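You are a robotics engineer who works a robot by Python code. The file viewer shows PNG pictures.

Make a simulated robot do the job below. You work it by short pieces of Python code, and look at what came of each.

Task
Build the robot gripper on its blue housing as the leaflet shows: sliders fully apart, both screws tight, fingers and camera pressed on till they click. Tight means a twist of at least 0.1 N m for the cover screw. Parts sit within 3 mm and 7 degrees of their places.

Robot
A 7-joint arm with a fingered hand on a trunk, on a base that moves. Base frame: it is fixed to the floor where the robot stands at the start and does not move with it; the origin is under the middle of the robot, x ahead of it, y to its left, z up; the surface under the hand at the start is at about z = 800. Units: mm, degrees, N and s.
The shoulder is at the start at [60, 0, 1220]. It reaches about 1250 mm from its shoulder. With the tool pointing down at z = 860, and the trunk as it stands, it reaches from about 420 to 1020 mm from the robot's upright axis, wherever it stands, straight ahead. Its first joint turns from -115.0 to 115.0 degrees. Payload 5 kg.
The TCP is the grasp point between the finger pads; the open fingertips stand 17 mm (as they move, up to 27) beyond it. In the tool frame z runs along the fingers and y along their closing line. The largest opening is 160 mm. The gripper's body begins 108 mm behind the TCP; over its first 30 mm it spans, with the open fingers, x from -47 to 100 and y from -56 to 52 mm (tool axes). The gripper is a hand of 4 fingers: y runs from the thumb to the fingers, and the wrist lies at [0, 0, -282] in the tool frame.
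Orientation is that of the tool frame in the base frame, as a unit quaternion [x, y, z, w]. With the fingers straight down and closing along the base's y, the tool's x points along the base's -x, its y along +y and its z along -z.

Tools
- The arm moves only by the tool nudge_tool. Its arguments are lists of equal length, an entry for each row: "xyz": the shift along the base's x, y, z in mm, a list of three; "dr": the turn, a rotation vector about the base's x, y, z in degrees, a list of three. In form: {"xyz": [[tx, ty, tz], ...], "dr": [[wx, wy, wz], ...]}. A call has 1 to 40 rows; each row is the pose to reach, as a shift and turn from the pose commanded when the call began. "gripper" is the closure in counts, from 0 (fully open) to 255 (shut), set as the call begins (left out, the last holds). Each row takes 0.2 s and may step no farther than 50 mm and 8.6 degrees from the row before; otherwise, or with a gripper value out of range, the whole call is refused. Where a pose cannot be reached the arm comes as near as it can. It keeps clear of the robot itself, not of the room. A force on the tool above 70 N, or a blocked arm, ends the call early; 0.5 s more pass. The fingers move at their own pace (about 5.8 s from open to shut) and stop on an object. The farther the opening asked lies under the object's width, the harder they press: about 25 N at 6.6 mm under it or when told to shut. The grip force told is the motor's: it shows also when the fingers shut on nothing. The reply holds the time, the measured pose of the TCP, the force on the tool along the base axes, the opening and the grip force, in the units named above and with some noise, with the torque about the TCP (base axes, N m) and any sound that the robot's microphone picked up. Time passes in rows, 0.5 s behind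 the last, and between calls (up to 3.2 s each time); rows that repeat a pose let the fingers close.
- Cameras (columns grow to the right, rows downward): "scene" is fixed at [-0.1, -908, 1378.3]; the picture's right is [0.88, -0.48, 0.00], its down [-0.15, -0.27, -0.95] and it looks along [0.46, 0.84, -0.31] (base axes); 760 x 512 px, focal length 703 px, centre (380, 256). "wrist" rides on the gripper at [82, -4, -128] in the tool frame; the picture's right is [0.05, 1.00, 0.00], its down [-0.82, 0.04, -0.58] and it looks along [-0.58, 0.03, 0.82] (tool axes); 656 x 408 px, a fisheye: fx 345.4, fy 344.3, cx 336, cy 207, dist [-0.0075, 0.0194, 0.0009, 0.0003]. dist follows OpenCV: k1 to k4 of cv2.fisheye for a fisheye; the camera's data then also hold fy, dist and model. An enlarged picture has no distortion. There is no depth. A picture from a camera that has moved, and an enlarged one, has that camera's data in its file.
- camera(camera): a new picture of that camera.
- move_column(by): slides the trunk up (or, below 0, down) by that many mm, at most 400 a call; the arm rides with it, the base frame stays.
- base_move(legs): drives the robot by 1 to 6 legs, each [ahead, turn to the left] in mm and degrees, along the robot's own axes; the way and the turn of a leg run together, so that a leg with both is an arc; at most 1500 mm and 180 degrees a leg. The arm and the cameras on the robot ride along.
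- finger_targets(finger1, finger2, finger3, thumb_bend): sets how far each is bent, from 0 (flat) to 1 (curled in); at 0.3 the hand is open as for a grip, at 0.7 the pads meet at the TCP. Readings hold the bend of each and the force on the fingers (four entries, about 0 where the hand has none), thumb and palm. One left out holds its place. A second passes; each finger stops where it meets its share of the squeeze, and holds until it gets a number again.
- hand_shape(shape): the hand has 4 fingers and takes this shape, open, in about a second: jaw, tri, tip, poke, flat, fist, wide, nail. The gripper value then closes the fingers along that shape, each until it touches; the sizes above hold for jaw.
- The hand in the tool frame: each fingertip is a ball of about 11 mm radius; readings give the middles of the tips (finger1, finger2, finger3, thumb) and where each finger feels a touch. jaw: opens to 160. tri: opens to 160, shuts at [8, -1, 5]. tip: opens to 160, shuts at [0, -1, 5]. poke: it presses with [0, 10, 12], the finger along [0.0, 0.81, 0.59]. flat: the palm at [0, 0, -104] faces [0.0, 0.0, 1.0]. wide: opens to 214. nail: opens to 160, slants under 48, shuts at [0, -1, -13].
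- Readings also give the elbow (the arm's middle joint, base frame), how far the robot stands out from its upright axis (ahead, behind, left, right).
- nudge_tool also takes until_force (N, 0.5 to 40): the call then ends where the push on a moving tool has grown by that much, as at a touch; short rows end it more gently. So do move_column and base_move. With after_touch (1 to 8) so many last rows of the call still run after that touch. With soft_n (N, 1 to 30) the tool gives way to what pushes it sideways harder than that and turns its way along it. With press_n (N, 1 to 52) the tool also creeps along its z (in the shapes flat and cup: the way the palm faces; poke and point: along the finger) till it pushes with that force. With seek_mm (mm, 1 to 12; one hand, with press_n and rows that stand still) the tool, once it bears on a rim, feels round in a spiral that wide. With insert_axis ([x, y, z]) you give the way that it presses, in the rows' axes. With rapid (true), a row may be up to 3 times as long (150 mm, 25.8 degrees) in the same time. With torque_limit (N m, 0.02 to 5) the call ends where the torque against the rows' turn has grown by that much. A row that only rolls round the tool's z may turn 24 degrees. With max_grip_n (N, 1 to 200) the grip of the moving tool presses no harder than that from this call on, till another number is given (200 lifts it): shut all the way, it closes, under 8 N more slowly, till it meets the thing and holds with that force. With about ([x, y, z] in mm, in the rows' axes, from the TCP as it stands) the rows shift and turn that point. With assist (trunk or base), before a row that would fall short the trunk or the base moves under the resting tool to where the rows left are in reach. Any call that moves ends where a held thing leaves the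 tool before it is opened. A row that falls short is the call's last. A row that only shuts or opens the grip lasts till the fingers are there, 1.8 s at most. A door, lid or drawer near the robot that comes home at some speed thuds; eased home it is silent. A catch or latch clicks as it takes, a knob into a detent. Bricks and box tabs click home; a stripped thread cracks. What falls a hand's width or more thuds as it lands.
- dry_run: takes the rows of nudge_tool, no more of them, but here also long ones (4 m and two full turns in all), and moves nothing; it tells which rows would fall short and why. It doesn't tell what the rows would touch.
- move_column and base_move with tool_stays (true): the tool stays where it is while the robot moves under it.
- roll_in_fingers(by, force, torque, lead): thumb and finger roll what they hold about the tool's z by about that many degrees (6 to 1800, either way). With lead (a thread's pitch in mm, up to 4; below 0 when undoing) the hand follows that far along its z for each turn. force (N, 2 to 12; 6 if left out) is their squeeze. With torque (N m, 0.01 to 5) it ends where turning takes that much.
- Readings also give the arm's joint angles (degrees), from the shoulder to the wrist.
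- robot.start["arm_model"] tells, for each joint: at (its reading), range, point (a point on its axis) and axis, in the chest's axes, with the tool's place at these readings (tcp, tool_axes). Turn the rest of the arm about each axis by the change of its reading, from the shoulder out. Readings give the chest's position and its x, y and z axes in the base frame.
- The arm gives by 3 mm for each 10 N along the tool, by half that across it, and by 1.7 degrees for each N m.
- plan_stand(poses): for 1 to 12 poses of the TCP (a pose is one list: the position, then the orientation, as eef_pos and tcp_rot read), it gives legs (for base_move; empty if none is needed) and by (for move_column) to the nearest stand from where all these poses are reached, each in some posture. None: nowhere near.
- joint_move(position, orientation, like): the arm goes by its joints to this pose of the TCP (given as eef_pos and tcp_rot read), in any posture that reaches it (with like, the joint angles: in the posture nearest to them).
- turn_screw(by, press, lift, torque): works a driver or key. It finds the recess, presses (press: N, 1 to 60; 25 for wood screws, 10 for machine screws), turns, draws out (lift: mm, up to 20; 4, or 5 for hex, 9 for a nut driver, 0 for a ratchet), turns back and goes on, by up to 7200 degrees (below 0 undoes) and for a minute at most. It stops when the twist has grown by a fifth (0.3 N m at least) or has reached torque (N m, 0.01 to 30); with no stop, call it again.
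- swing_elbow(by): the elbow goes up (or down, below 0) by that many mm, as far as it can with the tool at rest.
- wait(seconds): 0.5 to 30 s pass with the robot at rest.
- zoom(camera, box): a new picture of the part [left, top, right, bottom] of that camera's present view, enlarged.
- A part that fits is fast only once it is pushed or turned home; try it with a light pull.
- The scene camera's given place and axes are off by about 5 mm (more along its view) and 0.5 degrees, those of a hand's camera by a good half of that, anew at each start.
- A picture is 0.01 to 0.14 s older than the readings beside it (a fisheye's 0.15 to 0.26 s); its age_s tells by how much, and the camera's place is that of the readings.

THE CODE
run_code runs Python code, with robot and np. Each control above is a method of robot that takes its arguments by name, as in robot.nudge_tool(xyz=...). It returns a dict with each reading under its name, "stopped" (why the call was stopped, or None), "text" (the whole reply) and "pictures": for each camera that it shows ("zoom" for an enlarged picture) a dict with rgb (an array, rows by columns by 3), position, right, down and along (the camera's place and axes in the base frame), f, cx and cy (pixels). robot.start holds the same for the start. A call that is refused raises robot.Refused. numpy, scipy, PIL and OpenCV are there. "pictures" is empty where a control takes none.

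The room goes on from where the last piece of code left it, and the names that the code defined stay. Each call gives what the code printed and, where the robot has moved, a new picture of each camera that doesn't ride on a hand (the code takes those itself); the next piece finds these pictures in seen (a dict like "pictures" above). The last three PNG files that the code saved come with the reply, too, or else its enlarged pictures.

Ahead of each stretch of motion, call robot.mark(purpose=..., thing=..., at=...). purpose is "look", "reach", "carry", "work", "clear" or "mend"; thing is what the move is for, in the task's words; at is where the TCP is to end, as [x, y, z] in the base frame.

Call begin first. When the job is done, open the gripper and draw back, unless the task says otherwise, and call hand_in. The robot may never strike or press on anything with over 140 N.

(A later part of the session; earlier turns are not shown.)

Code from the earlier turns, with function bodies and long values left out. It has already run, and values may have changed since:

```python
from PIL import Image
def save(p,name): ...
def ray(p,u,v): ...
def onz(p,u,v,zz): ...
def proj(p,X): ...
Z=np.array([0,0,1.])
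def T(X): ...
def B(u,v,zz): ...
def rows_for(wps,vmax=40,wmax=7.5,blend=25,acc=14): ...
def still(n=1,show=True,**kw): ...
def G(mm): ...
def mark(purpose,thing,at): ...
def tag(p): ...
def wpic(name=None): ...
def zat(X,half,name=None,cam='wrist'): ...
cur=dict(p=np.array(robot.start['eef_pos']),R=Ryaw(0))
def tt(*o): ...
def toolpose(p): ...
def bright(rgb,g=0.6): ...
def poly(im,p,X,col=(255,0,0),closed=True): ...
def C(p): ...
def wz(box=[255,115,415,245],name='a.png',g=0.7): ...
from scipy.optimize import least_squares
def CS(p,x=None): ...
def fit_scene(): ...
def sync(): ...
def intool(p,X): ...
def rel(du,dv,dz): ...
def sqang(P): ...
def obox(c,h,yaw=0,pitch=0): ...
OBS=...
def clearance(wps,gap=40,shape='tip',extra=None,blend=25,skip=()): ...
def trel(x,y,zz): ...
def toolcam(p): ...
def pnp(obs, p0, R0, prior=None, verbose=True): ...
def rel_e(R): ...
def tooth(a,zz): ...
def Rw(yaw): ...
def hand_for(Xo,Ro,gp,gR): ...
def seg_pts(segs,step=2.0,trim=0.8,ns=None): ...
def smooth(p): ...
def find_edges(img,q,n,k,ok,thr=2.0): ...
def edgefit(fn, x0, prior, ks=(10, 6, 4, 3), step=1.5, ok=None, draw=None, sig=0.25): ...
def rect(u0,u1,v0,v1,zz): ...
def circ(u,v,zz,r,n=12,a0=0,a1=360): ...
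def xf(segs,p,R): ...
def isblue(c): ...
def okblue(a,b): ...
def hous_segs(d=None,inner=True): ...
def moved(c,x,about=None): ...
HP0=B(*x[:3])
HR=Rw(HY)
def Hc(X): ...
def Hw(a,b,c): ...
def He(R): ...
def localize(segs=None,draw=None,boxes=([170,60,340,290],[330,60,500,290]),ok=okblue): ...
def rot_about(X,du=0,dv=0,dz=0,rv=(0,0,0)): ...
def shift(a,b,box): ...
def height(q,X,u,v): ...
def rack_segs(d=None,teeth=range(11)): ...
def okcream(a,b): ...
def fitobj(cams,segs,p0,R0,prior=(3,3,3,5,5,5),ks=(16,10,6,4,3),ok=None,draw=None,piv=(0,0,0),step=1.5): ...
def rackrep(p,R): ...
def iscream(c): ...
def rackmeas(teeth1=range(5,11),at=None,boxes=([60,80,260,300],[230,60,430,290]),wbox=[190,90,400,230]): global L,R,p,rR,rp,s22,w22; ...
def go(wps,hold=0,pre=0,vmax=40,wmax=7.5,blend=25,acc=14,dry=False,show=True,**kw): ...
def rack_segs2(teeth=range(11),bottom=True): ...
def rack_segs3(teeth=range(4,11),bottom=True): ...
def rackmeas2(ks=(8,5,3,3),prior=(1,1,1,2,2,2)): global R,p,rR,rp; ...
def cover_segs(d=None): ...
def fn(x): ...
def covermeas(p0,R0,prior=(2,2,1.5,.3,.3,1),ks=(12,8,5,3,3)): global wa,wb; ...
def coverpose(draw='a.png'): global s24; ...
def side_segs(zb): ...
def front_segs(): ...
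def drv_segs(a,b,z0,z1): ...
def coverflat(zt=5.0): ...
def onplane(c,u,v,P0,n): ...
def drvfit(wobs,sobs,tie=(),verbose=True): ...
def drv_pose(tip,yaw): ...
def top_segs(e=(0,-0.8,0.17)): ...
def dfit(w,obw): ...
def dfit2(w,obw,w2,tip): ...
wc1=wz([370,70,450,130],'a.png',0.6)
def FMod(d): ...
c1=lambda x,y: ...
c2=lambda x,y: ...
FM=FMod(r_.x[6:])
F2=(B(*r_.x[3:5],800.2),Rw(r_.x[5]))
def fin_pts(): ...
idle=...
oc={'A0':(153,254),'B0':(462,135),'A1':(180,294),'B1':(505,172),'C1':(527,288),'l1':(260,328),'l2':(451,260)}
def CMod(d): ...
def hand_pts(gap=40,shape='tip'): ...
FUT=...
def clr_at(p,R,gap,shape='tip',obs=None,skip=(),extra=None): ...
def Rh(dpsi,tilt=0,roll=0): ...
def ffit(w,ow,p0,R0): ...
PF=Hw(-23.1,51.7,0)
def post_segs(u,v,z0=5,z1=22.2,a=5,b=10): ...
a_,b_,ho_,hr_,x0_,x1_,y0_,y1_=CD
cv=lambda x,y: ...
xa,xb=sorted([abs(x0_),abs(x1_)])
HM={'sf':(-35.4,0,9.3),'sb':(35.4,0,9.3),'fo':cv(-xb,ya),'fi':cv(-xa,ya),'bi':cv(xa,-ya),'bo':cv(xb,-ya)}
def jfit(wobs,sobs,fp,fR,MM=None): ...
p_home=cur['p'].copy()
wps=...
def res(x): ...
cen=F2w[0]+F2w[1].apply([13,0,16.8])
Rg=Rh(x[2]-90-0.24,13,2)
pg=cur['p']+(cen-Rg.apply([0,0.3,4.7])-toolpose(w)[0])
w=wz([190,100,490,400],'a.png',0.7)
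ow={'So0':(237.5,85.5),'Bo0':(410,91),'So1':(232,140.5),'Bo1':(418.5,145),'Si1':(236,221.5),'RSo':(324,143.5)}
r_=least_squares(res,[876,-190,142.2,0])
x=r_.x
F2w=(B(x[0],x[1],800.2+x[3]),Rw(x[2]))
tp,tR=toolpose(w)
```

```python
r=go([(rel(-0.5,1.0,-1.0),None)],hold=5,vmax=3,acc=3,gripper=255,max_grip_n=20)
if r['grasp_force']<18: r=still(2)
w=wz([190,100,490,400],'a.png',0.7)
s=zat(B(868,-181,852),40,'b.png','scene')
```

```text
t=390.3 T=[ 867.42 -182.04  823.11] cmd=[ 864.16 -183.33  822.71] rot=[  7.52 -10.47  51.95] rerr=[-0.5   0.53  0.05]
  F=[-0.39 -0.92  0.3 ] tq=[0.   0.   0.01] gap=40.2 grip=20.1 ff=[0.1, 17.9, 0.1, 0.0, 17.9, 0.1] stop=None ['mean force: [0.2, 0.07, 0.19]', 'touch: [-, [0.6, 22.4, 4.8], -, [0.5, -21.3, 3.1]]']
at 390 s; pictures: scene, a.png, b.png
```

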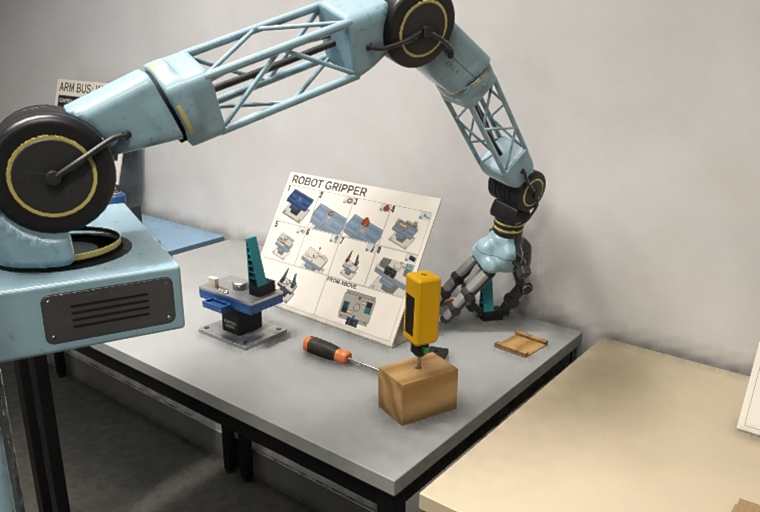

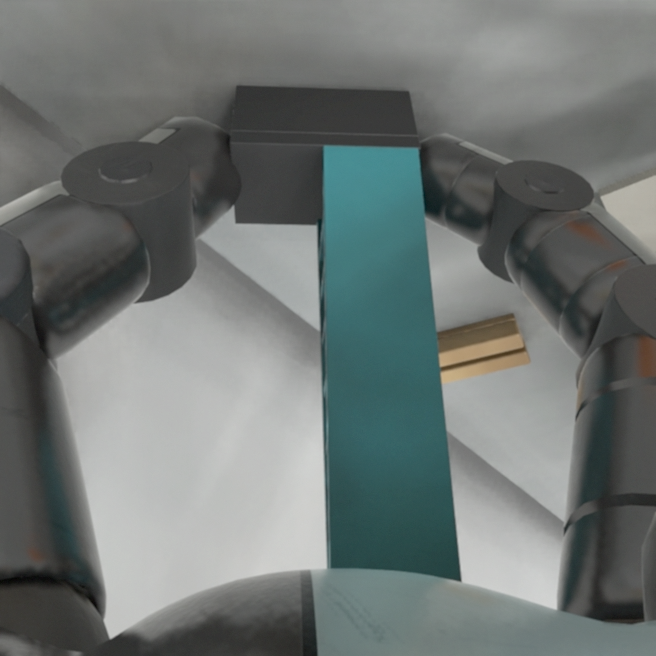

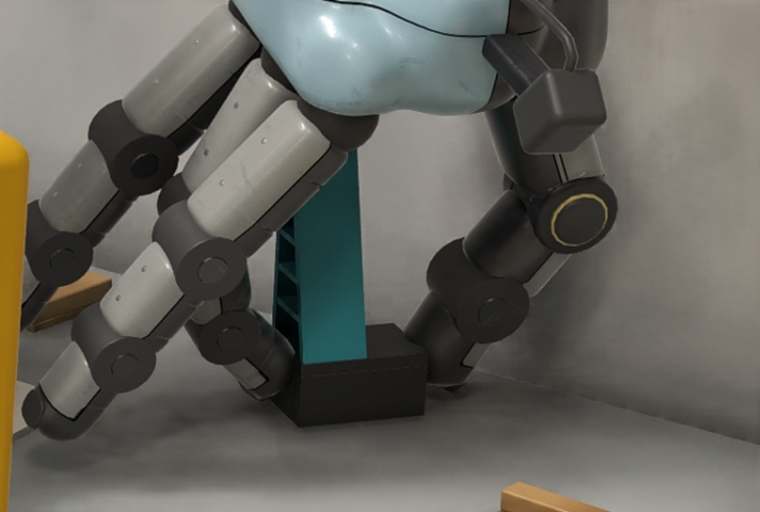

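```python
ow={'So0':(237.5,85.5),'Bo0':(410,91.5),'So1':(231.5,142),'Bo1':(419,147.5),'Si1':(235.5,222.5),'RSo':(324,145.5)}
r_=least_squares(res,[876,-190,142.2,0]); print(r_.x,np.abs(r_.fun).max())
x=r_.x; F2w=(B(x[0],x[1],800.2+x[3]),Rw(x[2])); tp,tR=toolpose(w); fp,fR=intool(w,F2w[0]),tR.inv()*F2w[1]; w_g=w
pe=hand_for(PF+36*Z,Rw(-0.26),fp,fR); print(T(pe[0]))
ex=np.c_[fp+fR.apply(fin_pts()),np.zeros(len(fin_pts()))]
OBS.pop('f2',None)
wps=[(rel(-3,-3,45),None),(B(815,-265,945),Rh(44,13,2)),(B(690,-290,1035),Rh(5,13,2)),(B(545,-90,1080),Rh(-55,13,2)),(pe[0]+B(0,-5,125),pe[1]),pe]
clearance(wps,gap=42,blend=40,skip=('table',),extra=np.r_[ex,idle])
rr=go(wps,blend=40,vmax=36,acc=8,hold=3,dry=True)
```

```text
[ 877.45 -187.88  141.68    1.05] 1.602359723871416
[485.85 226.91 945.61]
  clr wall (np.float64(14.3), [864.0, -184.0, 829.0], [0.0, -66.0, -55.0])
  clr foot (np.float64(18.7), [864.0, -184.0, 829.0], [-30.0, 96.0, 4.0])
  clr leaf (np.float64(30.3), [771.0, -274.0, 976.0], [-30.0, 125.0, -15.0])
  clr hous (np.float64(30.9), [486.0, 227.0, 946.0], [-10.0, -21.0, 24.0])
  clr g1 (np.float64(41.5), [864.0, -184.0, 829.0], [-30.0, 125.0, -15.0])
37 every row is in reach
fingertips at the last pose, as now bent (base frame): [[447.0, 472.0, 947.0], [387.0, 412.0, 941.0], [470.0, 418.0, 958.0], [331.0, 388.0, 941.0]]
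at 390 s; pictures: scene
```

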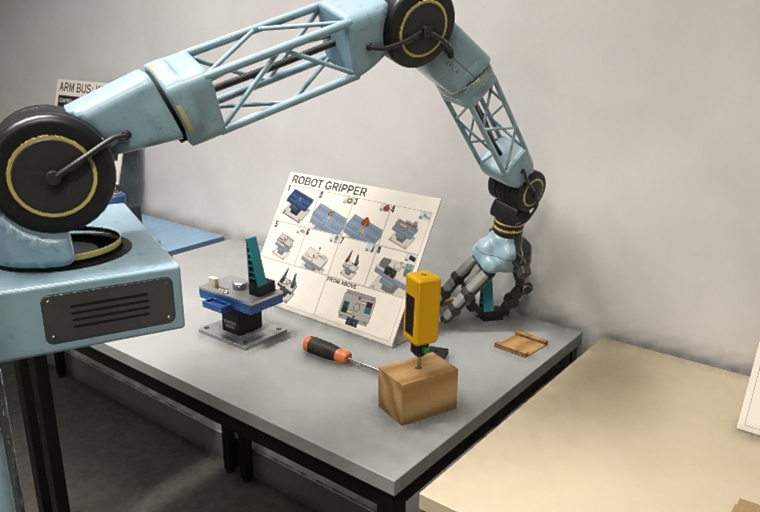

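```python
mark('carry','second gripper finger',pe[0]-30*Z)
r=go(wps,blend=40,vmax=36,acc=8,hold=3)
w=wz([190,100,490,400],'a.png',0.7)
wa=tag(robot.zoom(camera='wrist',box=[250,85,450,285])['pictures']['zoom']); save(wa,'b.png')
s=zat(PF+B(10,0,30),19,None,'scene'); Image.fromarray(bright(s['rgb'],0.7)).save('c.png')
```

```text
t=397.8 T=[485.43 228.77 945.1 ] cmd=[485.85 226.91 945.61] rot=[ -7.35 -11.12 -89.49] rerr=[ 0.51 -0.31 -0.03]
  F=[-0.05  0.13 -0.6 ] tq=[-0.01 -0.01 -0.02] gap=40.2 grip=20.1 ff=[0.0, 17.9, 0.1, 0.1, 17.9, 0.0] stop=None ['mean force: [0.16, 0.11, -0.54]', 'touch: [-, [0.4, 21.8, 4.7], -, [-0.7, -22.1, 4.1]]']
at 398 s; pictures: scene, a.png, b.png, c.png
```

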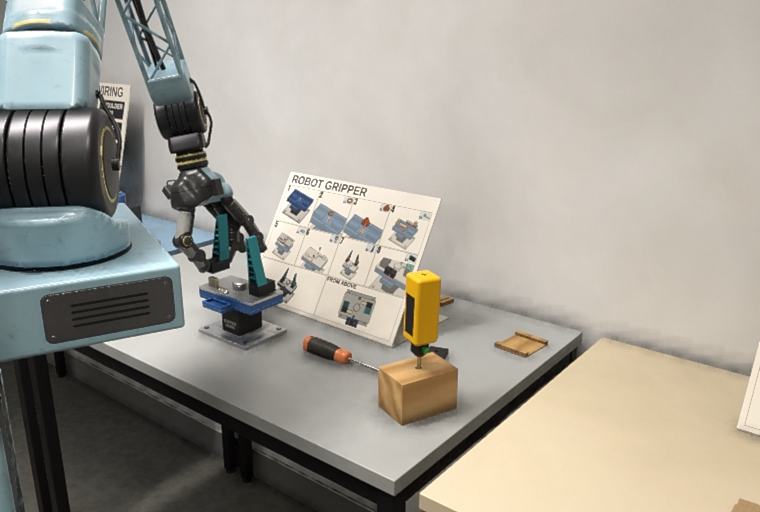

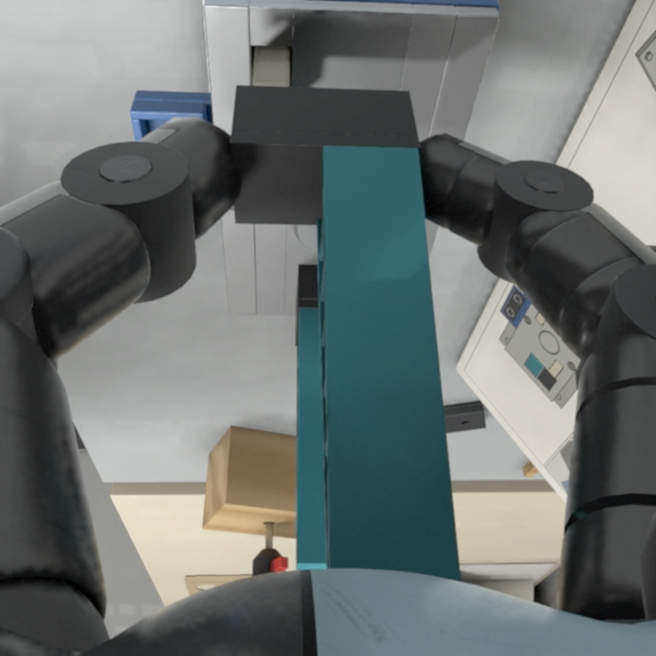

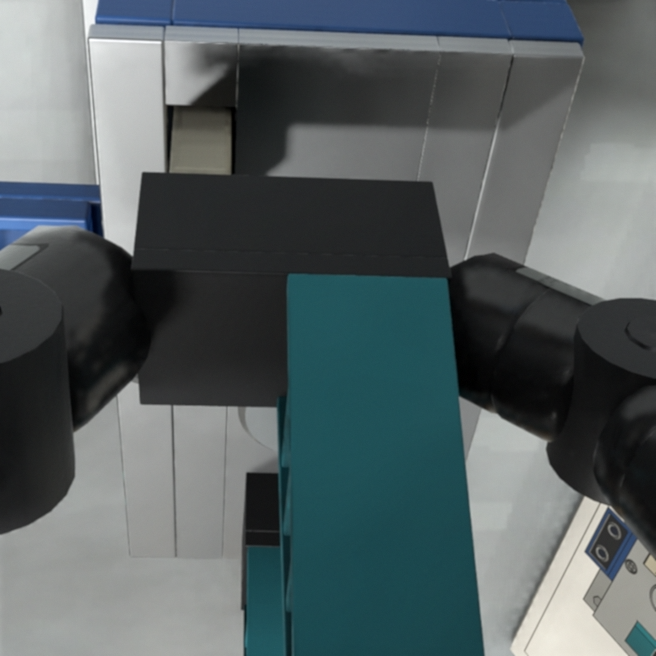

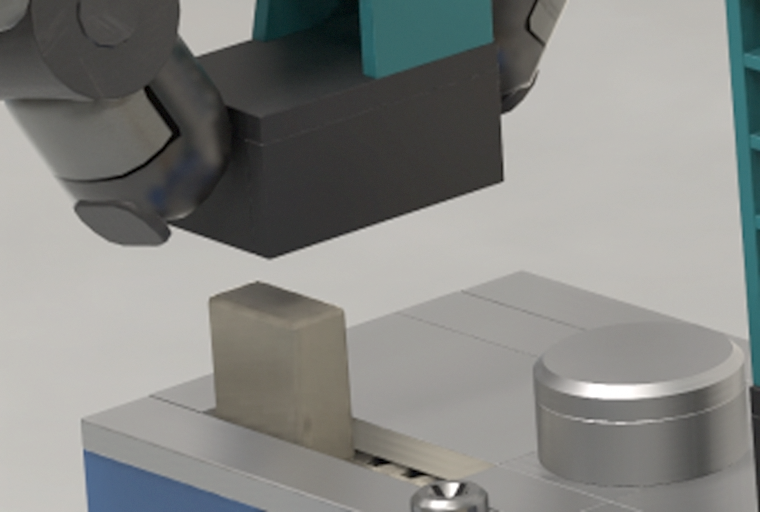

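```python
yb=62.61
HM.update({'cFL':cv(-a_,b_),'cBL':cv(a_,b_),'cFR':cv(-a_,-b_),'fo2':cv(-xb,yb),'fi2':cv(-xa,yb),'fo3':cv(-xb,b_),'fi3':cv(-xa,b_),'bi3':cv(xa,b_),'bo3':cv(xb,b_)})
Xo,Ro=jfit([(wa,{'cFL':(90,38),'cBL':(583,58),'cFR':(129,557),'fo2':(166,105),'fi2':(236,108),'fo3':(164,41),'fi3':(238,44),'bi3':(439,52),'bo3':(511,55)})],[(s,{'Si0':(270,258),'Bi0':(504,181),'Si1':(260,116),'Bi1':(497,42),'RSi':(376,78)})],fp,fR)
im=bright(s['rgb'],0.7)
for a,b in xf(top_segs()+post_segs(-23.1,51.7,a=4.85,b=9.85),HP0,HR): poly(im,CS(s),np.linspace(a,b,4),(255,0,0),False)
Image.fromarray(im).crop((60,200,460,512)).resize((1200,936),Image.BICUBIC).save('b.png')
Rh_=Ro*fR.inv(); ph_=Xo-Rh_.apply(fp)
for px in ((174,110),(232,112),(170,170),(231,172)):
    o,d=ray(toolcam(wa),*px); o=Hc(ph_+Rh_.apply(o)); d=HR.inv().apply(Rh_.apply(d)); print(o+d*(61.2-o[1])/d[1])
wc2=wz([390,0,530,110],'a.png',0.6)
```

```text
e [ 0.91  1.25 -1.13 -0.16 -0.1   0.04] res [-2.  -0.   1.8 -0.4 -0.2  1.2 -0.6  1.2  0.   0.9 -0.3 -0.   0.1 -0.1  1.4 -0.2  1.5 -0.3  1.  -0.7  0.4 -1.1  0.7 -0.5 -0.8 -0.9  0.   0.2  0.5  0.6 -0.6
 -0.5 -0.3  0.1]
origin Hc [-22.47  54.94  34.28] axis [-0.41 -0.34 57.3 ] yaw -0.0023960689182757995
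[-27.91  61.2    4.85]
[-17.84  61.2    4.79]
[-27.93  61.2   22.7 ]
[-18.04  61.2   22.69]
at 398 s; pictures: b.png, a.png
```

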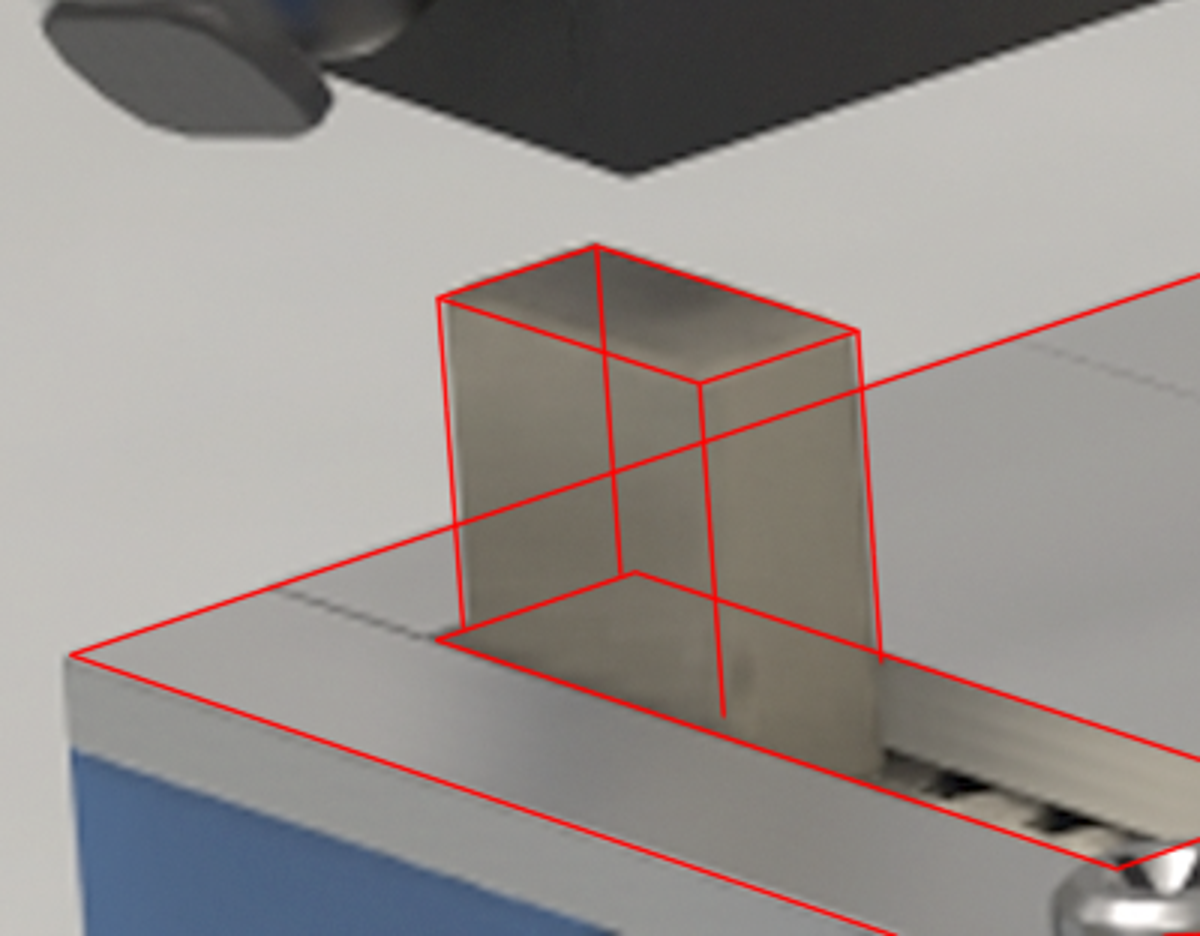

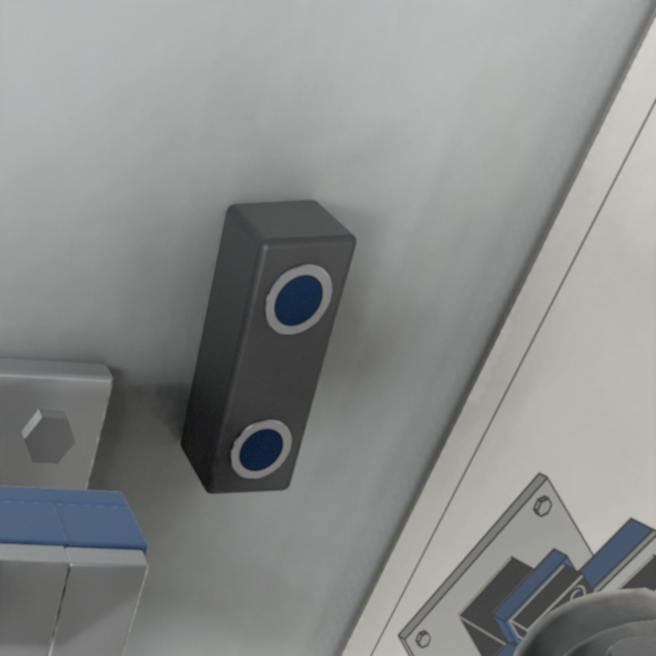

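```python
wc2_pose=(ph_.copy(),Rh_); s_a=s; wa_a=wa
r=go([(rel(-0.5,-3.25,-10.3),None)],hold=3,vmax=6,acc=3)
wa=tag(robot.zoom(camera='wrist',box=[250,85,450,285])['pictures']['zoom']); save(wa,'b.png')
s=zat(PF+B(10,0,30),19,None,'scene'); Image.fromarray(bright(s['rgb'],0.7)).save('c.png')
```

```text
t=399.1 T=[485.35 224.75 933.99] cmd=[485.35 223.66 935.31] rot=[ -7.36 -11.02 -89.44] rerr=[ 0.56 -0.23  0.02]
  F=[-0.24  0.21 -0.2 ] tq=[ 0.01 -0.03 -0.01] gap=40.2 grip=19.7 ff=[0.0, 17.9, 0.0, 0.0, 17.8, 0.0] stop=None ['mean force: [0.07, 0.04, -0.55]', 'touch: [-, [0.5, 22.1, 4.5], -, [-0.1, -22.2, 4.0]]']
at 399 s; pictures: scene, b.png, c.png
```

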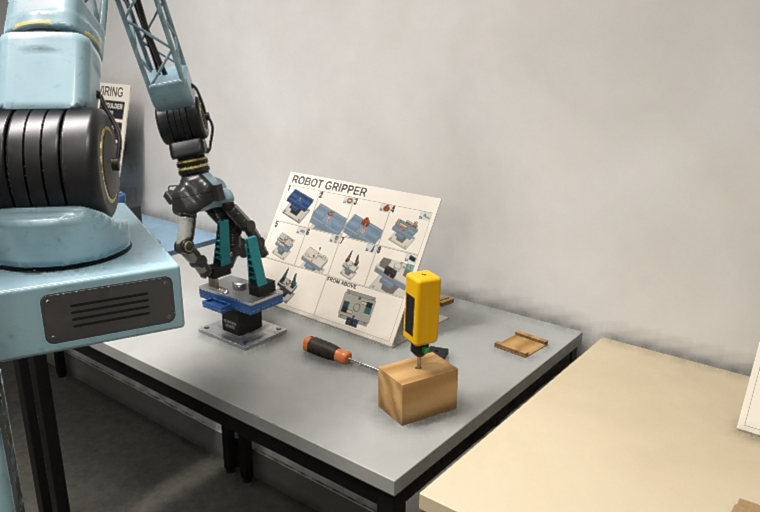

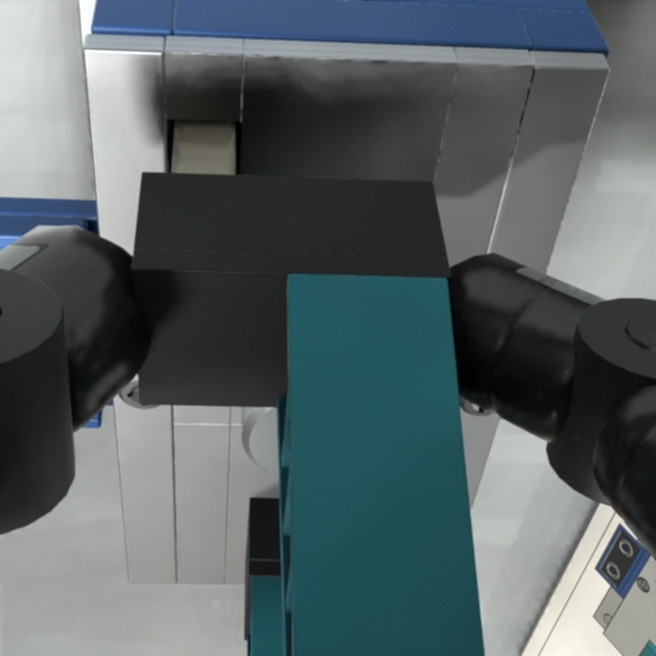

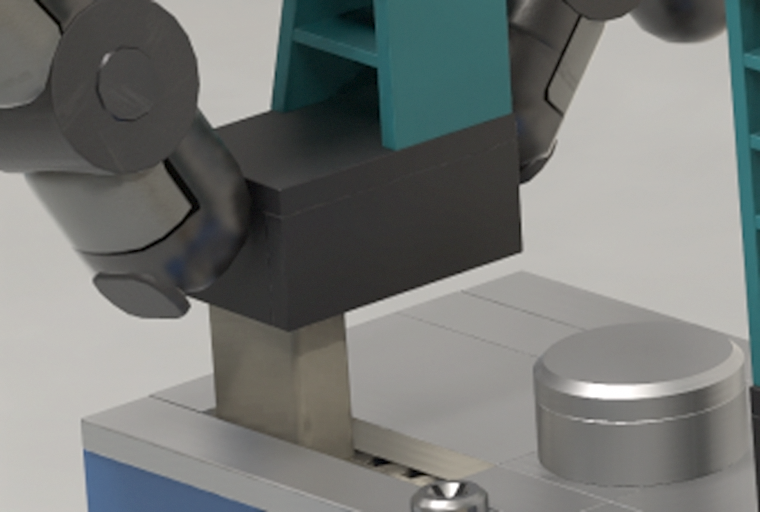

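```python
Xo,Ro=jfit([(wa,{'cFL':(84,48),'cBL':(609,69),'cFR':(128,583),'fo2':(167,120),'fi2':(242,123),'fo3':(164,51),'fi3':(244,54),'bi3':(455,63),'bo3':(533,66)})],[(s,{'Si0':(289,330),'Bi0':(523,252),'Si1':(279,189),'Bi1':(515,113),'RSi':(395,149)})],fp,fR)
h=Hc(Xo); du,dv=-22.95-h[0],51.75-h[1]; print(du,dv)
assert abs(du)<1 and abs(dv)<1
mark('work','second gripper finger',rel(du,dv,6-h[2]))
z0=cur['p'][2]-h[2]
r=go([(rel(du,dv,-1),None),(rel(du,dv,2.5-h[2]),None)],hold=1,vmax=3,acc=2,blend=0.3,until_force=7)
print('bottom at',cur['p'][2]-z0)
w=wz([190,100,490,400],'a.png',0.7)
s=zat(PF+B(10,0,30),19,None,'scene'); Image.fromarray(bright(s['rgb'],0.7)).save('c.png')
```

```text
e [ 0.45  1.47 -0.14 -0.06 -0.04 -0.03] res [-0.5  0.1  1.  -0.1  0.   0.8 -0.8  0.2 -0.9 -0.   0.2  0.2 -0.5  0.3  1.8 -0.1  0.5 -0.1  0.7 -0.6 -0.2 -0.8  0.6 -0.6 -0.5 -0.5 -0.1  0.8  0.2  0.7 -0.1
 -0.2 -0.1 -0.1]
origin Hc [-23.05  51.21  24.18] axis [-0.27 -0.5  57.3 ] yaw -0.02410796217222844
0.09989227733028727 0.5407937219672334
t=401.1 T=[486.42 223.24 916.91] cmd=[485.45 224.2  913.63] rot=[ -7.48 -11.1  -89.47] rerr=[ 0.44 -0.2  -0.02]
  F=[-1.72 -0.46  5.7 ] tq=[ 0.    0.05 -0.01] gap=40.2 grip=19.8 ff=[0.0, 18.4, 0.0, 0.0, 19.3, 0.1] stop=None ['touch: [-, [0.4, 22.5, 5.0], -, [0.0, -22.0, 4.6]]', 'heard: snap']
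bottom at 2.5
at 401 s; pictures: scene, a.png, c.png
```

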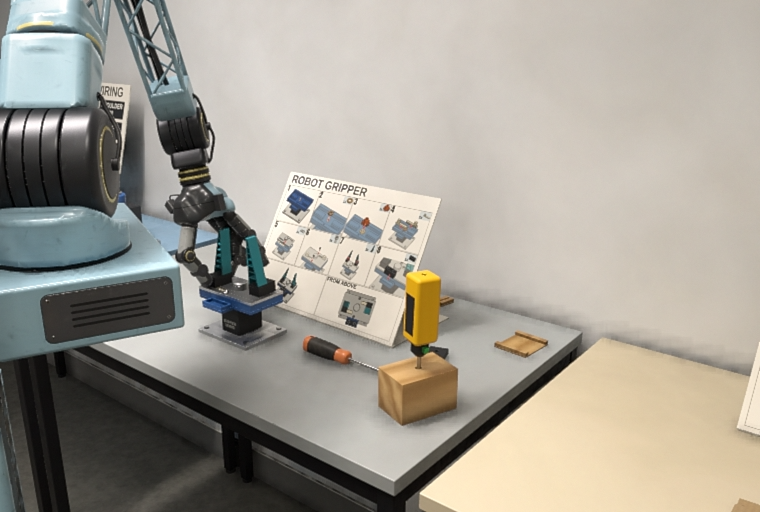

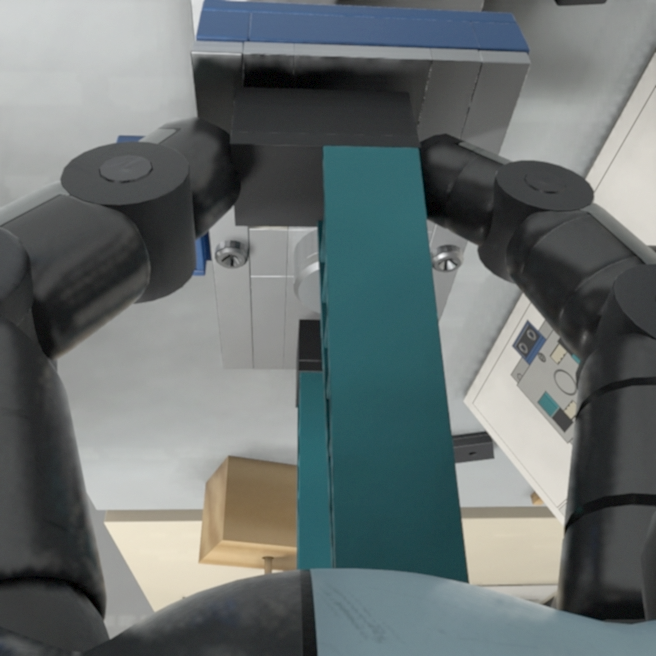

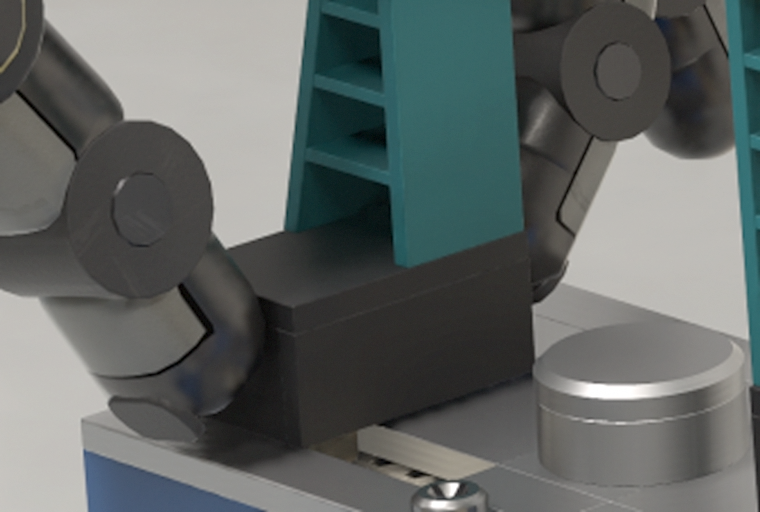

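```python
s_a=s
r=go([(rel(0,0,6.6),None)],hold=3,vmax=2.5,acc=2)
s=zat(PF+B(10,0,30),19,None,'scene'); Image.fromarray(bright(s['rgb'],0.7)).save('c.png')
print(shift(s_a,s,(350,200,510,290)))
```

```text
t=402.6 T=[485.21 224.29 919.38] cmd=[485.45 224.2  920.23] rot=[ -7.32 -11.13 -89.55] rerr=[ 0.52 -0.34 -0.08]
  F=[ 1.14  1.14 -5.3 ] tq=[ 0.05 -0.01  0.04] gap=39.8 grip=19.8 ff=[0.1, 17.6, 0.1, 0.0, 17.6, 0.0] stop=None ['mean force: [0.17, 0.93, -5.3]', 'touch: [-, [0.0, 21.6, 4.7], -, [0.2, -21.7, 3.7]]']
(array([-3.67, -7.1 ], dtype=float32), 0.9936067461967468)
at 403 s; pictures: scene, c.png
```

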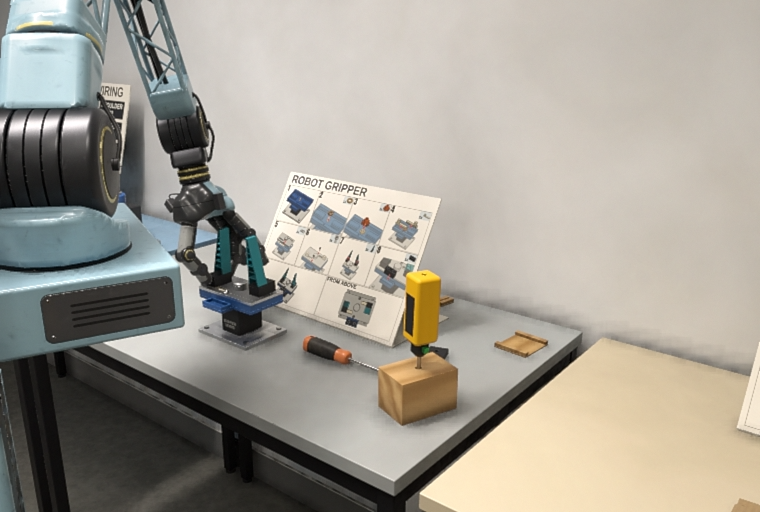

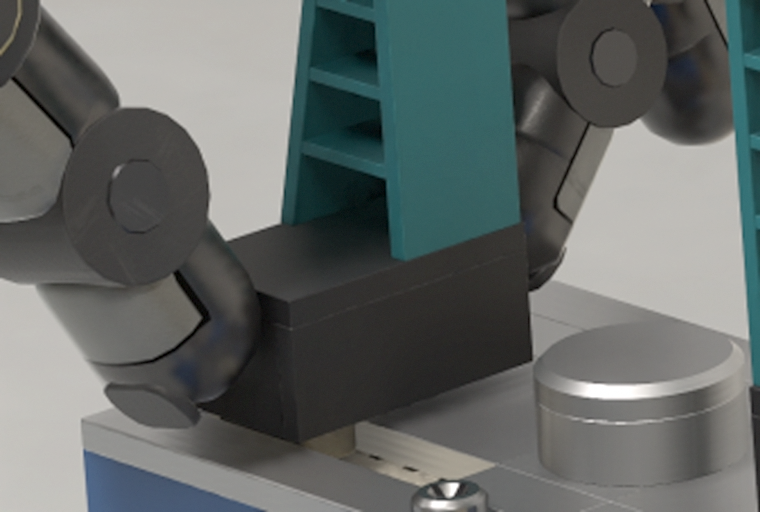

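```python
def posed(w_,p,R):
    q=dict(toolcam(w_)); q['position']=p+R.apply(q['position'])
    for k in ('right','down','along'): q[k]=R.apply(q[k])
    return q
cw=posed(wc2,*wc2_pose)
def CMod(d):
    L,W,h,l=d
    return {'A0':(-W/2,-L/2,0),'B0':(-W/2,L/2,0),'C0':(W/2,L/2,0),'D0':(W/2,-L/2,0),'A1':(-W/2,-L/2,h),'B1':(-W/2,L/2,h),'C1':(W/2,L/2,h),'D1':(W/2,-L/2,h),'l1':(0,-l,h+0.5),'l2':(0,l,h+0.5)}
oc2={'A0':(179,440),'B0':(228,204),'C0':(316,199),'A1':(208,494),'B1':(263,240),'C1':(357,237),'D1':(289,490),'l1':(262,449),'l2':(299,298.5)}
def res(x):
    m=CMod(x[3:7]); P=B(x[0],x[1],800.2); R=Rw(x[2])
    return np.r_[np.ravel([proj(cw,P+R.apply(m[k]))-np.array(oc2[k]) for k in oc2]),np.ravel([proj(C(wc1),P+B(*x[7:10])+R.apply(m[k]))-np.array(oc[k]) for k in oc]),x[7:10]]
r_=least_squares(res,[581,250,6,48,18,23,14,0,0,0]); print(r_.x,np.abs(r_.fun).max())
CAM0=r_.x; CM=CMod(r_.x[3:7]); CP=(B(*r_.x[:2],800.2),Rw(r_.x[2]))
for px in ((656,14),(500,330),(335,654)): print(T(onz(cw,*px,803)),T(onz(cw,*px,806)))
print(T(onz(cw,112,376,807)))
sl2=zat(B(700,305,950),50,'a.png','scene'); w0=wpic('b.png')
```

```text
[579.64 251.28   5.68  46.9   16.9   23.35  13.92   0.82  -1.38   0.91] 4.86766246754172
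[634.08 306.4  803.  ] [632.2  306.74 806.  ]
[632.29 254.79 803.  ] [630.44 255.75 806.  ]
[628.28 176.99 803.  ] [626.48 178.88 806.  ]
[552.36 243.53 807.  ]
at 403 s; pictures: a.png, b.png
```

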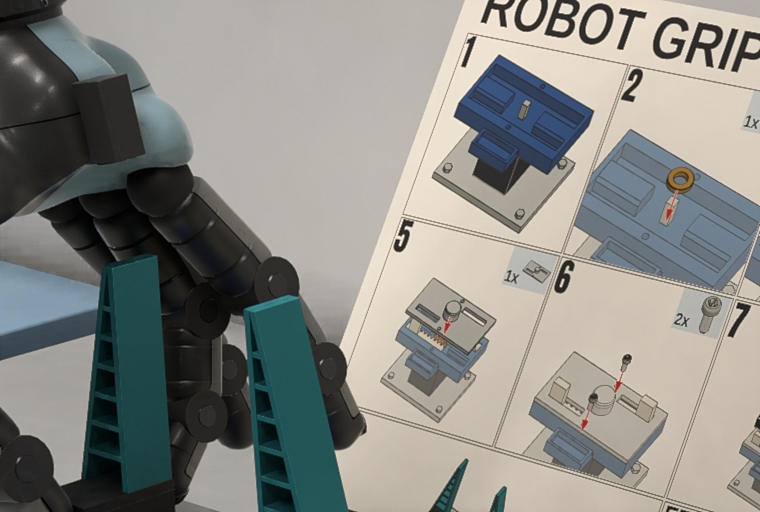

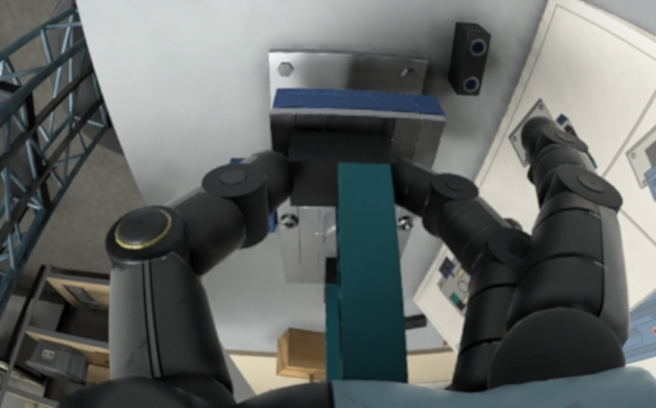

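```python
X5=tt((C(w0),627,152),(CS(sl2),381,378))
Xc=onz(C(w0),414,301,805); print(T(Xc))
Pl=np.array([T(X5),T(Xc),[631,255.4,805]]); n=np.cross(Pl[1]-Pl[0],Pl[2]-Pl[0]); n/=np.linalg.norm(n)*np.sign(n[0]); print(n,np.degrees(np.arcsin(-n[2])),np.degrees(np.arctan2(n[1],n[0])))
c,h,Ro=OBS['leaf']; print('old dist',Ro.inv().apply(X5-c)+[3,0,0])
```

```text
[655.62 249.75 911.19] [2.38, 2.38]
[ 622.79 -113.83  805.  ]
[ 0.97 -0.02 -0.23] 13.115999980175637 -1.2738655896808695
old dist [-16.67 150.29 -40.85]
at 403 s; pictures: none, as the robot has not moved
```

```python
wl=wz([500,0,656,270],'a.png',1.0); print(wl['rgb'].shape)
sl3=zat(B(660,250,880),45,'b.png','scene')
```

```text
(656, 656, 3)
at 403 s; pictures: a.png, b.png
```

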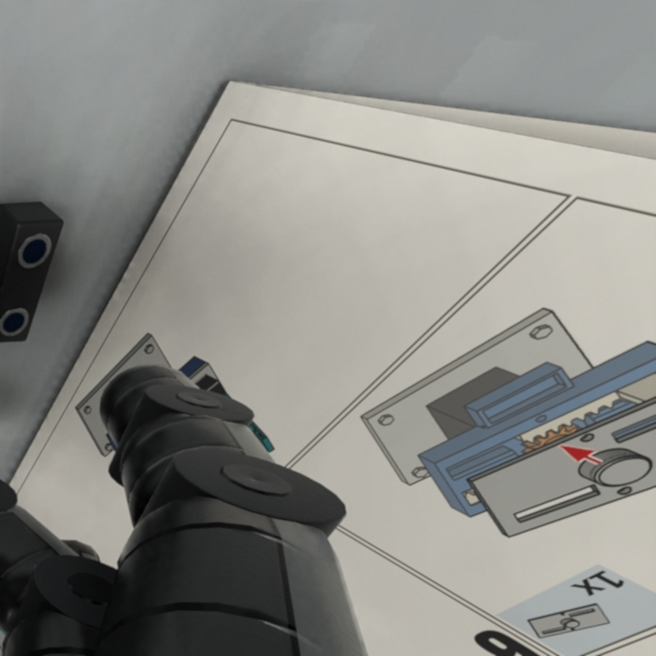

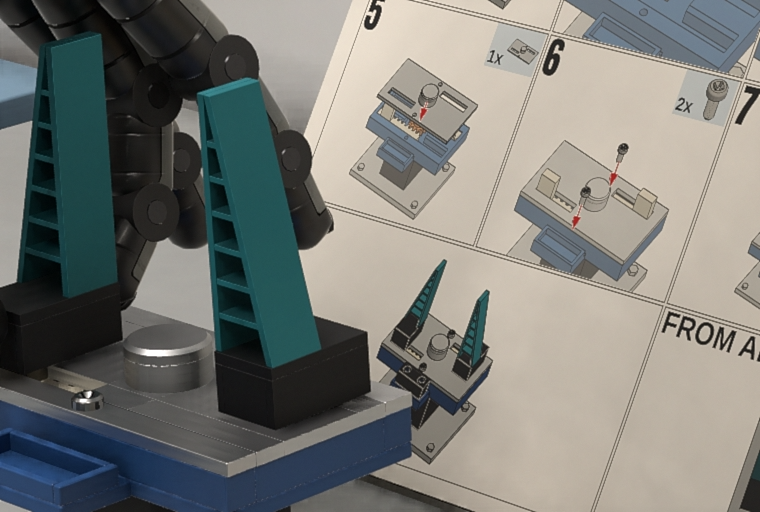

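```python
Pl=[T(tt((C(wl),*a),(CS(sl3),*b))) for a,b in (((541,331),(360,167)),((385,419),(414,205)),((506,536),(477,100)),((625,468),(430,90)),((86,410),(430,447)))]
Xl=T(onz(C(wl),230,82,805)); print(Xl)
Pl=np.array(Pl+[T(Xc),[631,255.4,805],Xl]); A=np.c_[np.ones(len(Pl)),Pl[:,1]-100,Pl[:,2]-937]; k=np.linalg.lstsq(A,Pl[:,0],rcond=None)[0]; print(k,A@k-Pl[:,0])
OBS['leaf']=obox((k[0]+3,100,937),(3,216,154),-np.degrees(np.arctan(k[1])),np.degrees(np.arctan(k[2])))
OBS['foot']=obox((728,100,802),(101,216,3),-1.2); OBS['plate']=obox((497,173.5,803.5),(55.5,70,3.5)); OBS['cam']=obox((579.8,251.2,811.9),(8.8,23.7,11.7),5.7)
OBS.update(FUT); OBS['sock']=obox((440,173.8,874.5),(15.5,27.7,7.3))
idle2=np.array([[30,108,-2,11],[-30,108,-2,11]])
for dps in (5.7,-174.3):
    for tl in (-28,-24,-20,-16,-12,-4,0,4,8):
      for ro in (2,):
        R=Rh(dps,tl,ro); p=B(579.8,251.2,818)-R.apply([0,0,4.7]); o=clr_at(p,R,58,skip=('cam',))
        if o[0][0]>-3: print(dps,tl,ro,o[:4])
```

```text
[686.43 274.54 903.15] [1.17, 1.17]
[681.4  239.89 895.58] [1.01, 1.01]
[702.19 225.03 934.91] [0.19, 0.19]
[704.14 252.37 934.21] [0.55, 0.55]
[636.36 189.7  820.56] [0.74, 0.74]
[634.47 312.35 805.  ]
[700.88   0.03   0.56] [ 0.04 -0.01  0.69 -0.96  2.07 -0.66  0.44 -1.6 ]
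5.7 -24 2 [(3.3, 'table', [0.0, -42.0, 4.0]), (9.2, 'leaf', [-28.0, -36.0, -122.0]), (18.8, 'plate', [0.0, -42.0, 4.0]), (32.3, 'foot', [0.0, -47.0, -8.0])]
5.7 -20 2 [(3.3, 'table', [0.0, -42.0, 4.0]), (18.1, 'leaf', [-28.0, -36.0, -122.0]), (18.9, 'plate', [0.0, -42.0, 4.0]), (21.1, 'bladeF_mid', [89.0, -4.0, -138.0])]
5.7 -16 2 [(3.3, 'table', [0.0, -42.0, 4.0]), (9.6, 'bladeF_mid', [89.0, -4.0, -138.0]), (11.5, 'bladeF_hi', [89.0, -4.0, -138.0]), (16.7, 'bladeF_lo', [85.0, -4.0, -131.0])]
5.7 -12 2 [(-1.3, 'bladeF_mid', [89.0, -4.0, -138.0]), (1.6, 'bladeF_hi', [89.0, -4.0, -138.0]), (3.3, 'table', [0.0, -42.0, 4.0]), (6.0, 'bladeF_lo', [85.0, -4.0, -131.0])]
-174.3 -4 2 [(-0.9, 'hous', [-30.0, 63.0, -73.0]), (3.2, 'table', [0.0, -42.0, 4.0]), (8.0, 'leaf', [30.0, 108.0, -2.0]), (8.7, 'plate', [-30.0, 108.0, -2.0])]
-174.3 0 2 [(3.2, 'table', [0.0, -42.0, 4.0]), (4.8, 'hous', [-30.0, 78.0, -67.0]), (6.3, 'leaf', [30.0, 108.0, -2.0]), (11.0, 'plate', [-30.0, 108.0, -2.0])]
-174.3 4 2 [(3.2, 'table', [0.0, -42.0, 4.0]), (4.7, 'leaf', [30.0, 108.0, -2.0]), (9.9, 'hous', [-30.0, 78.0, -49.0]), (10.5, 'foot', [30.0, 108.0, -2.0])]
-174.3 8 2 [(2.8, 'leaf', [89.0, -4.0, -138.0]), (3.2, 'table', [0.0, -42.0, 4.0]), (8.2, 'foot', [30.0, 108.0, -2.0]), (13.2, 'hous', [-30.0, 85.0, -37.0])]
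at 403 s; pictures: none, as the robot has not moved
```

```python
Rg=Rh(5.5,-20,2.5); pg=CP[0]+18.5*Z-Rg.apply([0,0.3,4.7]); print(T(pg))
sv=dict(cur); cur['p']=rel(0,0,-3)
wps=[(rel(0,0,140),None),(B(560,262,1050),Rh(-25,-10,2.5)),(pg+B(20,2,150),Rg),(pg+B(8,0,55),Rg)]
clearance(wps,gap=60,blend=35,skip=('table','baseF','bladeF_lo','bladeF_mid'))
cur.update(sv)
go(wps,blend=35,vmax=30,acc=8,dry=True)
cp_,cR_=Rg.inv().apply(CP[0]-pg),Rg.inv()*CP[1]
for yaw in (0,180):
    p,R=hand_for(Hw(-59.6,0,-14),Rw(yaw-0.26),cp_,cR_); print(yaw,T(p),clr_at(p,R,47,skip=('cam',),extra=idle)[:4])
    print(robot.plan_stand(poses=[list(p)+list(R.as_quat()),list(p+60*Z)+list(R.as_quat())])['text'])
```

```text
[581.28 250.93 823.1 ]
  clr bladeF_hi (np.float64(6.2), [485.0, 224.0, 983.0], [0.0, 41.0, 6.0])
  clr hous (np.float64(13.9), [485.0, 224.0, 923.0], [0.0, -43.0, 4.0])
  clr sock (np.float64(27.9), [485.0, 224.0, 923.0], [0.0, -43.0, 4.0])
  clr leaf (np.float64(38.2), [589.0, 251.0, 878.0], [-28.0, -36.0, -122.0])
  clr cam (np.float64(39.0), [589.0, 251.0, 878.0], [0.0, -43.0, 4.0])
24 every row is in reach
fingertips at the last pose, as now bent (base frame): [[374.0, 533.0, 889.0], [428.0, 489.0, 874.0], [423.0, 560.0, 868.0], [457.0, 436.0, 873.0]]
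0 [439.21 173.27 896.64] [(-22.6, 'bladeB_hi', [-28.0, -36.0, -122.0]), (-17.3, 'bladeF_mid', [-30.0, 55.0, -84.0]), (-17.1, 'bladeF_hi', [-30.0, 49.0, -98.0]), (-10.5, 'bladeF_lo', [-30.0, 70.0, -61.0])]
legs: []
by: 0.0
180 [436.02 174.3  896.64] [(-0.8, 'sock', [0.0, -36.0, 4.0]), (2.8, 'hous', [0.0, -36.0, 4.0]), (12.9, 'baseF', [0.0, -36.0, 4.0]), (26.2, 'baseB', [30.0, 96.0, 4.0])]
legs: []
by: 100.0
at 403 s; pictures: scene
```

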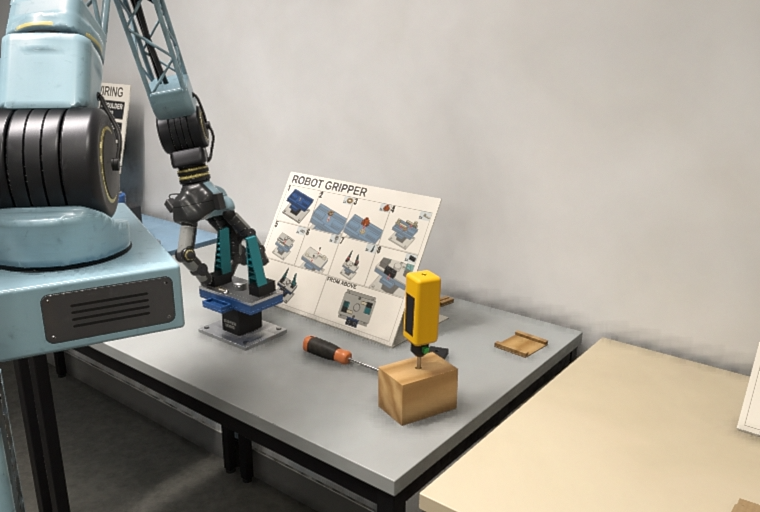

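```python
p,R=hand_for(Hw(-59.6,0,-14),Rw(180-0.26),cp_,cR_)
print(robot.plan_stand(poses=[list(p)+list(R.as_quat()),list(p+60*Z)+list(R.as_quat()),list(pg)+list(Rg.as_quat()),list(p+140*Z)+list(R.as_quat())])['text'])
rr=go([(rel(0,0,130),None),(p+130*Z,R),(p,R)],dry=True)
```

```text
legs: [[0.0, -90.0], [75.0, 0.0], [0.0, 90.0]]
by: 0.0
22 would fall short: row 18, 19, 20, 21, 22 (row 18: the arm would meet the robot's body; short by 13.0 mm and 4.0 degrees; another posture of the arm reaches the last pose; with assist the robot looks for a place from which the rows are in reach)
fingertips at the last pose, as now bent (base frame): [[396.0, 256.0, 907.0], [347.0, 306.0, 893.0], [345.0, 234.0, 886.0], [323.0, 362.0, 892.0]]
at 403 s; pictures: scene
```

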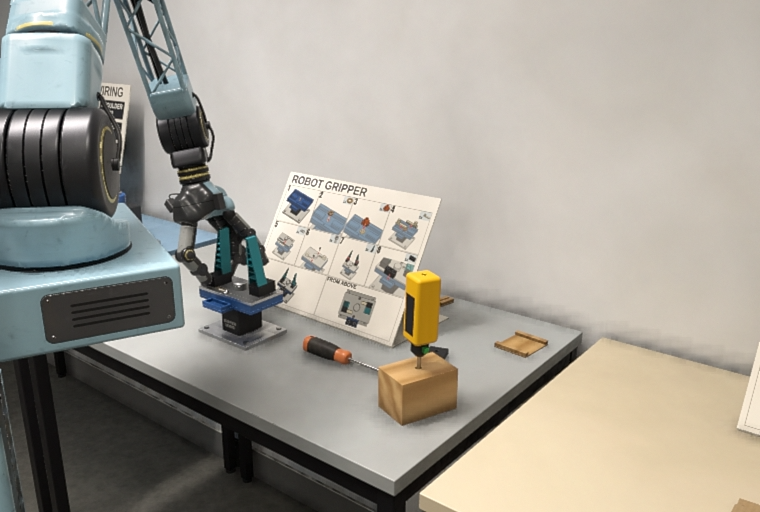

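```python
XS=Hw(-59.6,0,4.5)
for dps,tls in ((-180,(-8,-12,-14,-16,-18)),(0,(0,4,8,12))):
    for tl in tls:
        R=Rh(dps,tl,2.5); p=XS-R.apply([0,0.3,4.7]); print(dps,tl,clr_at(p,R,47,skip=('cam','sock','hous','baseF','baseB'),extra=idle)[:2])
        xyz,dr,_,_=rows_for([(rel(0,0,130),None),(p+130*Z,R),(p,R)],40,7.5,25,14)
        print('    ',len(xyz),robot.dry_run(xyz=xyz.tolist(),dr=dr.tolist())['text'].split('\n')[0][:200])
```

```text
-180 -8 [(16.2, 'bladeB_lo', [30.0, 78.0, -49.0]), (17.9, 'bladeB_mid', [30.0, 63.0, -73.0])]
     21 every row is in reach
-180 -12 [(20.3, 'bladeB_lo', [30.0, 78.0, -49.0]), (23.0, 'bladeB_mid', [30.0, 70.0, -61.0])]
     21 every row is in reach
-180 -14 [(22.4, 'bladeB_lo', [30.0, 78.0, -49.0]), (25.4, 'bladeB_mid', [30.0, 70.0, -61.0])]
     21 every row is in reach
-180 -16 [(24.5, 'bladeB_lo', [30.0, 78.0, -49.0]), (27.9, 'bladeB_mid', [30.0, 70.0, -61.0])]
     21 every row is in reach
-180 -18 [(26.2, 'bladeB_lo', [30.0, 85.0, -37.0]), (29.9, 'bladeB_mid', [30.0, 78.0, -49.0])]
     21 would fall short: row 18, 19, 20, 21 (row 18: the arm would meet the robot's body; short by 13.0 mm and 0.0 degrees; another posture of the arm reaches the last pose; with assist the robot looks for a
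0 0 [(2.3, 'bladeB_hi', [-28.0, -36.0, -122.0]), (5.4, 'bladeF_hi', [-28.0, 36.0, -122.0])]
     21 every row is in reach
0 4 [(10.9, 'bladeB_hi', [-28.0, -36.0, -122.0]), (12.6, 'bladeF_mid', [-30.0, 63.0, -73.0])]
     21 every row is in reach
0 8 [(16.8, 'bladeF_lo', [-30.0, 78.0, -49.0]), (18.4, 'bladeF_mid', [-30.0, 63.0, -73.0])]
     21 every row is in reach
0 12 [(20.9, 'bladeF_lo', [-30.0, 78.0, -49.0]), (23.5, 'bladeF_mid', [-30.0, 70.0, -61.0])]
     21 every row is in reach
at 403 s; pictures: scene
```

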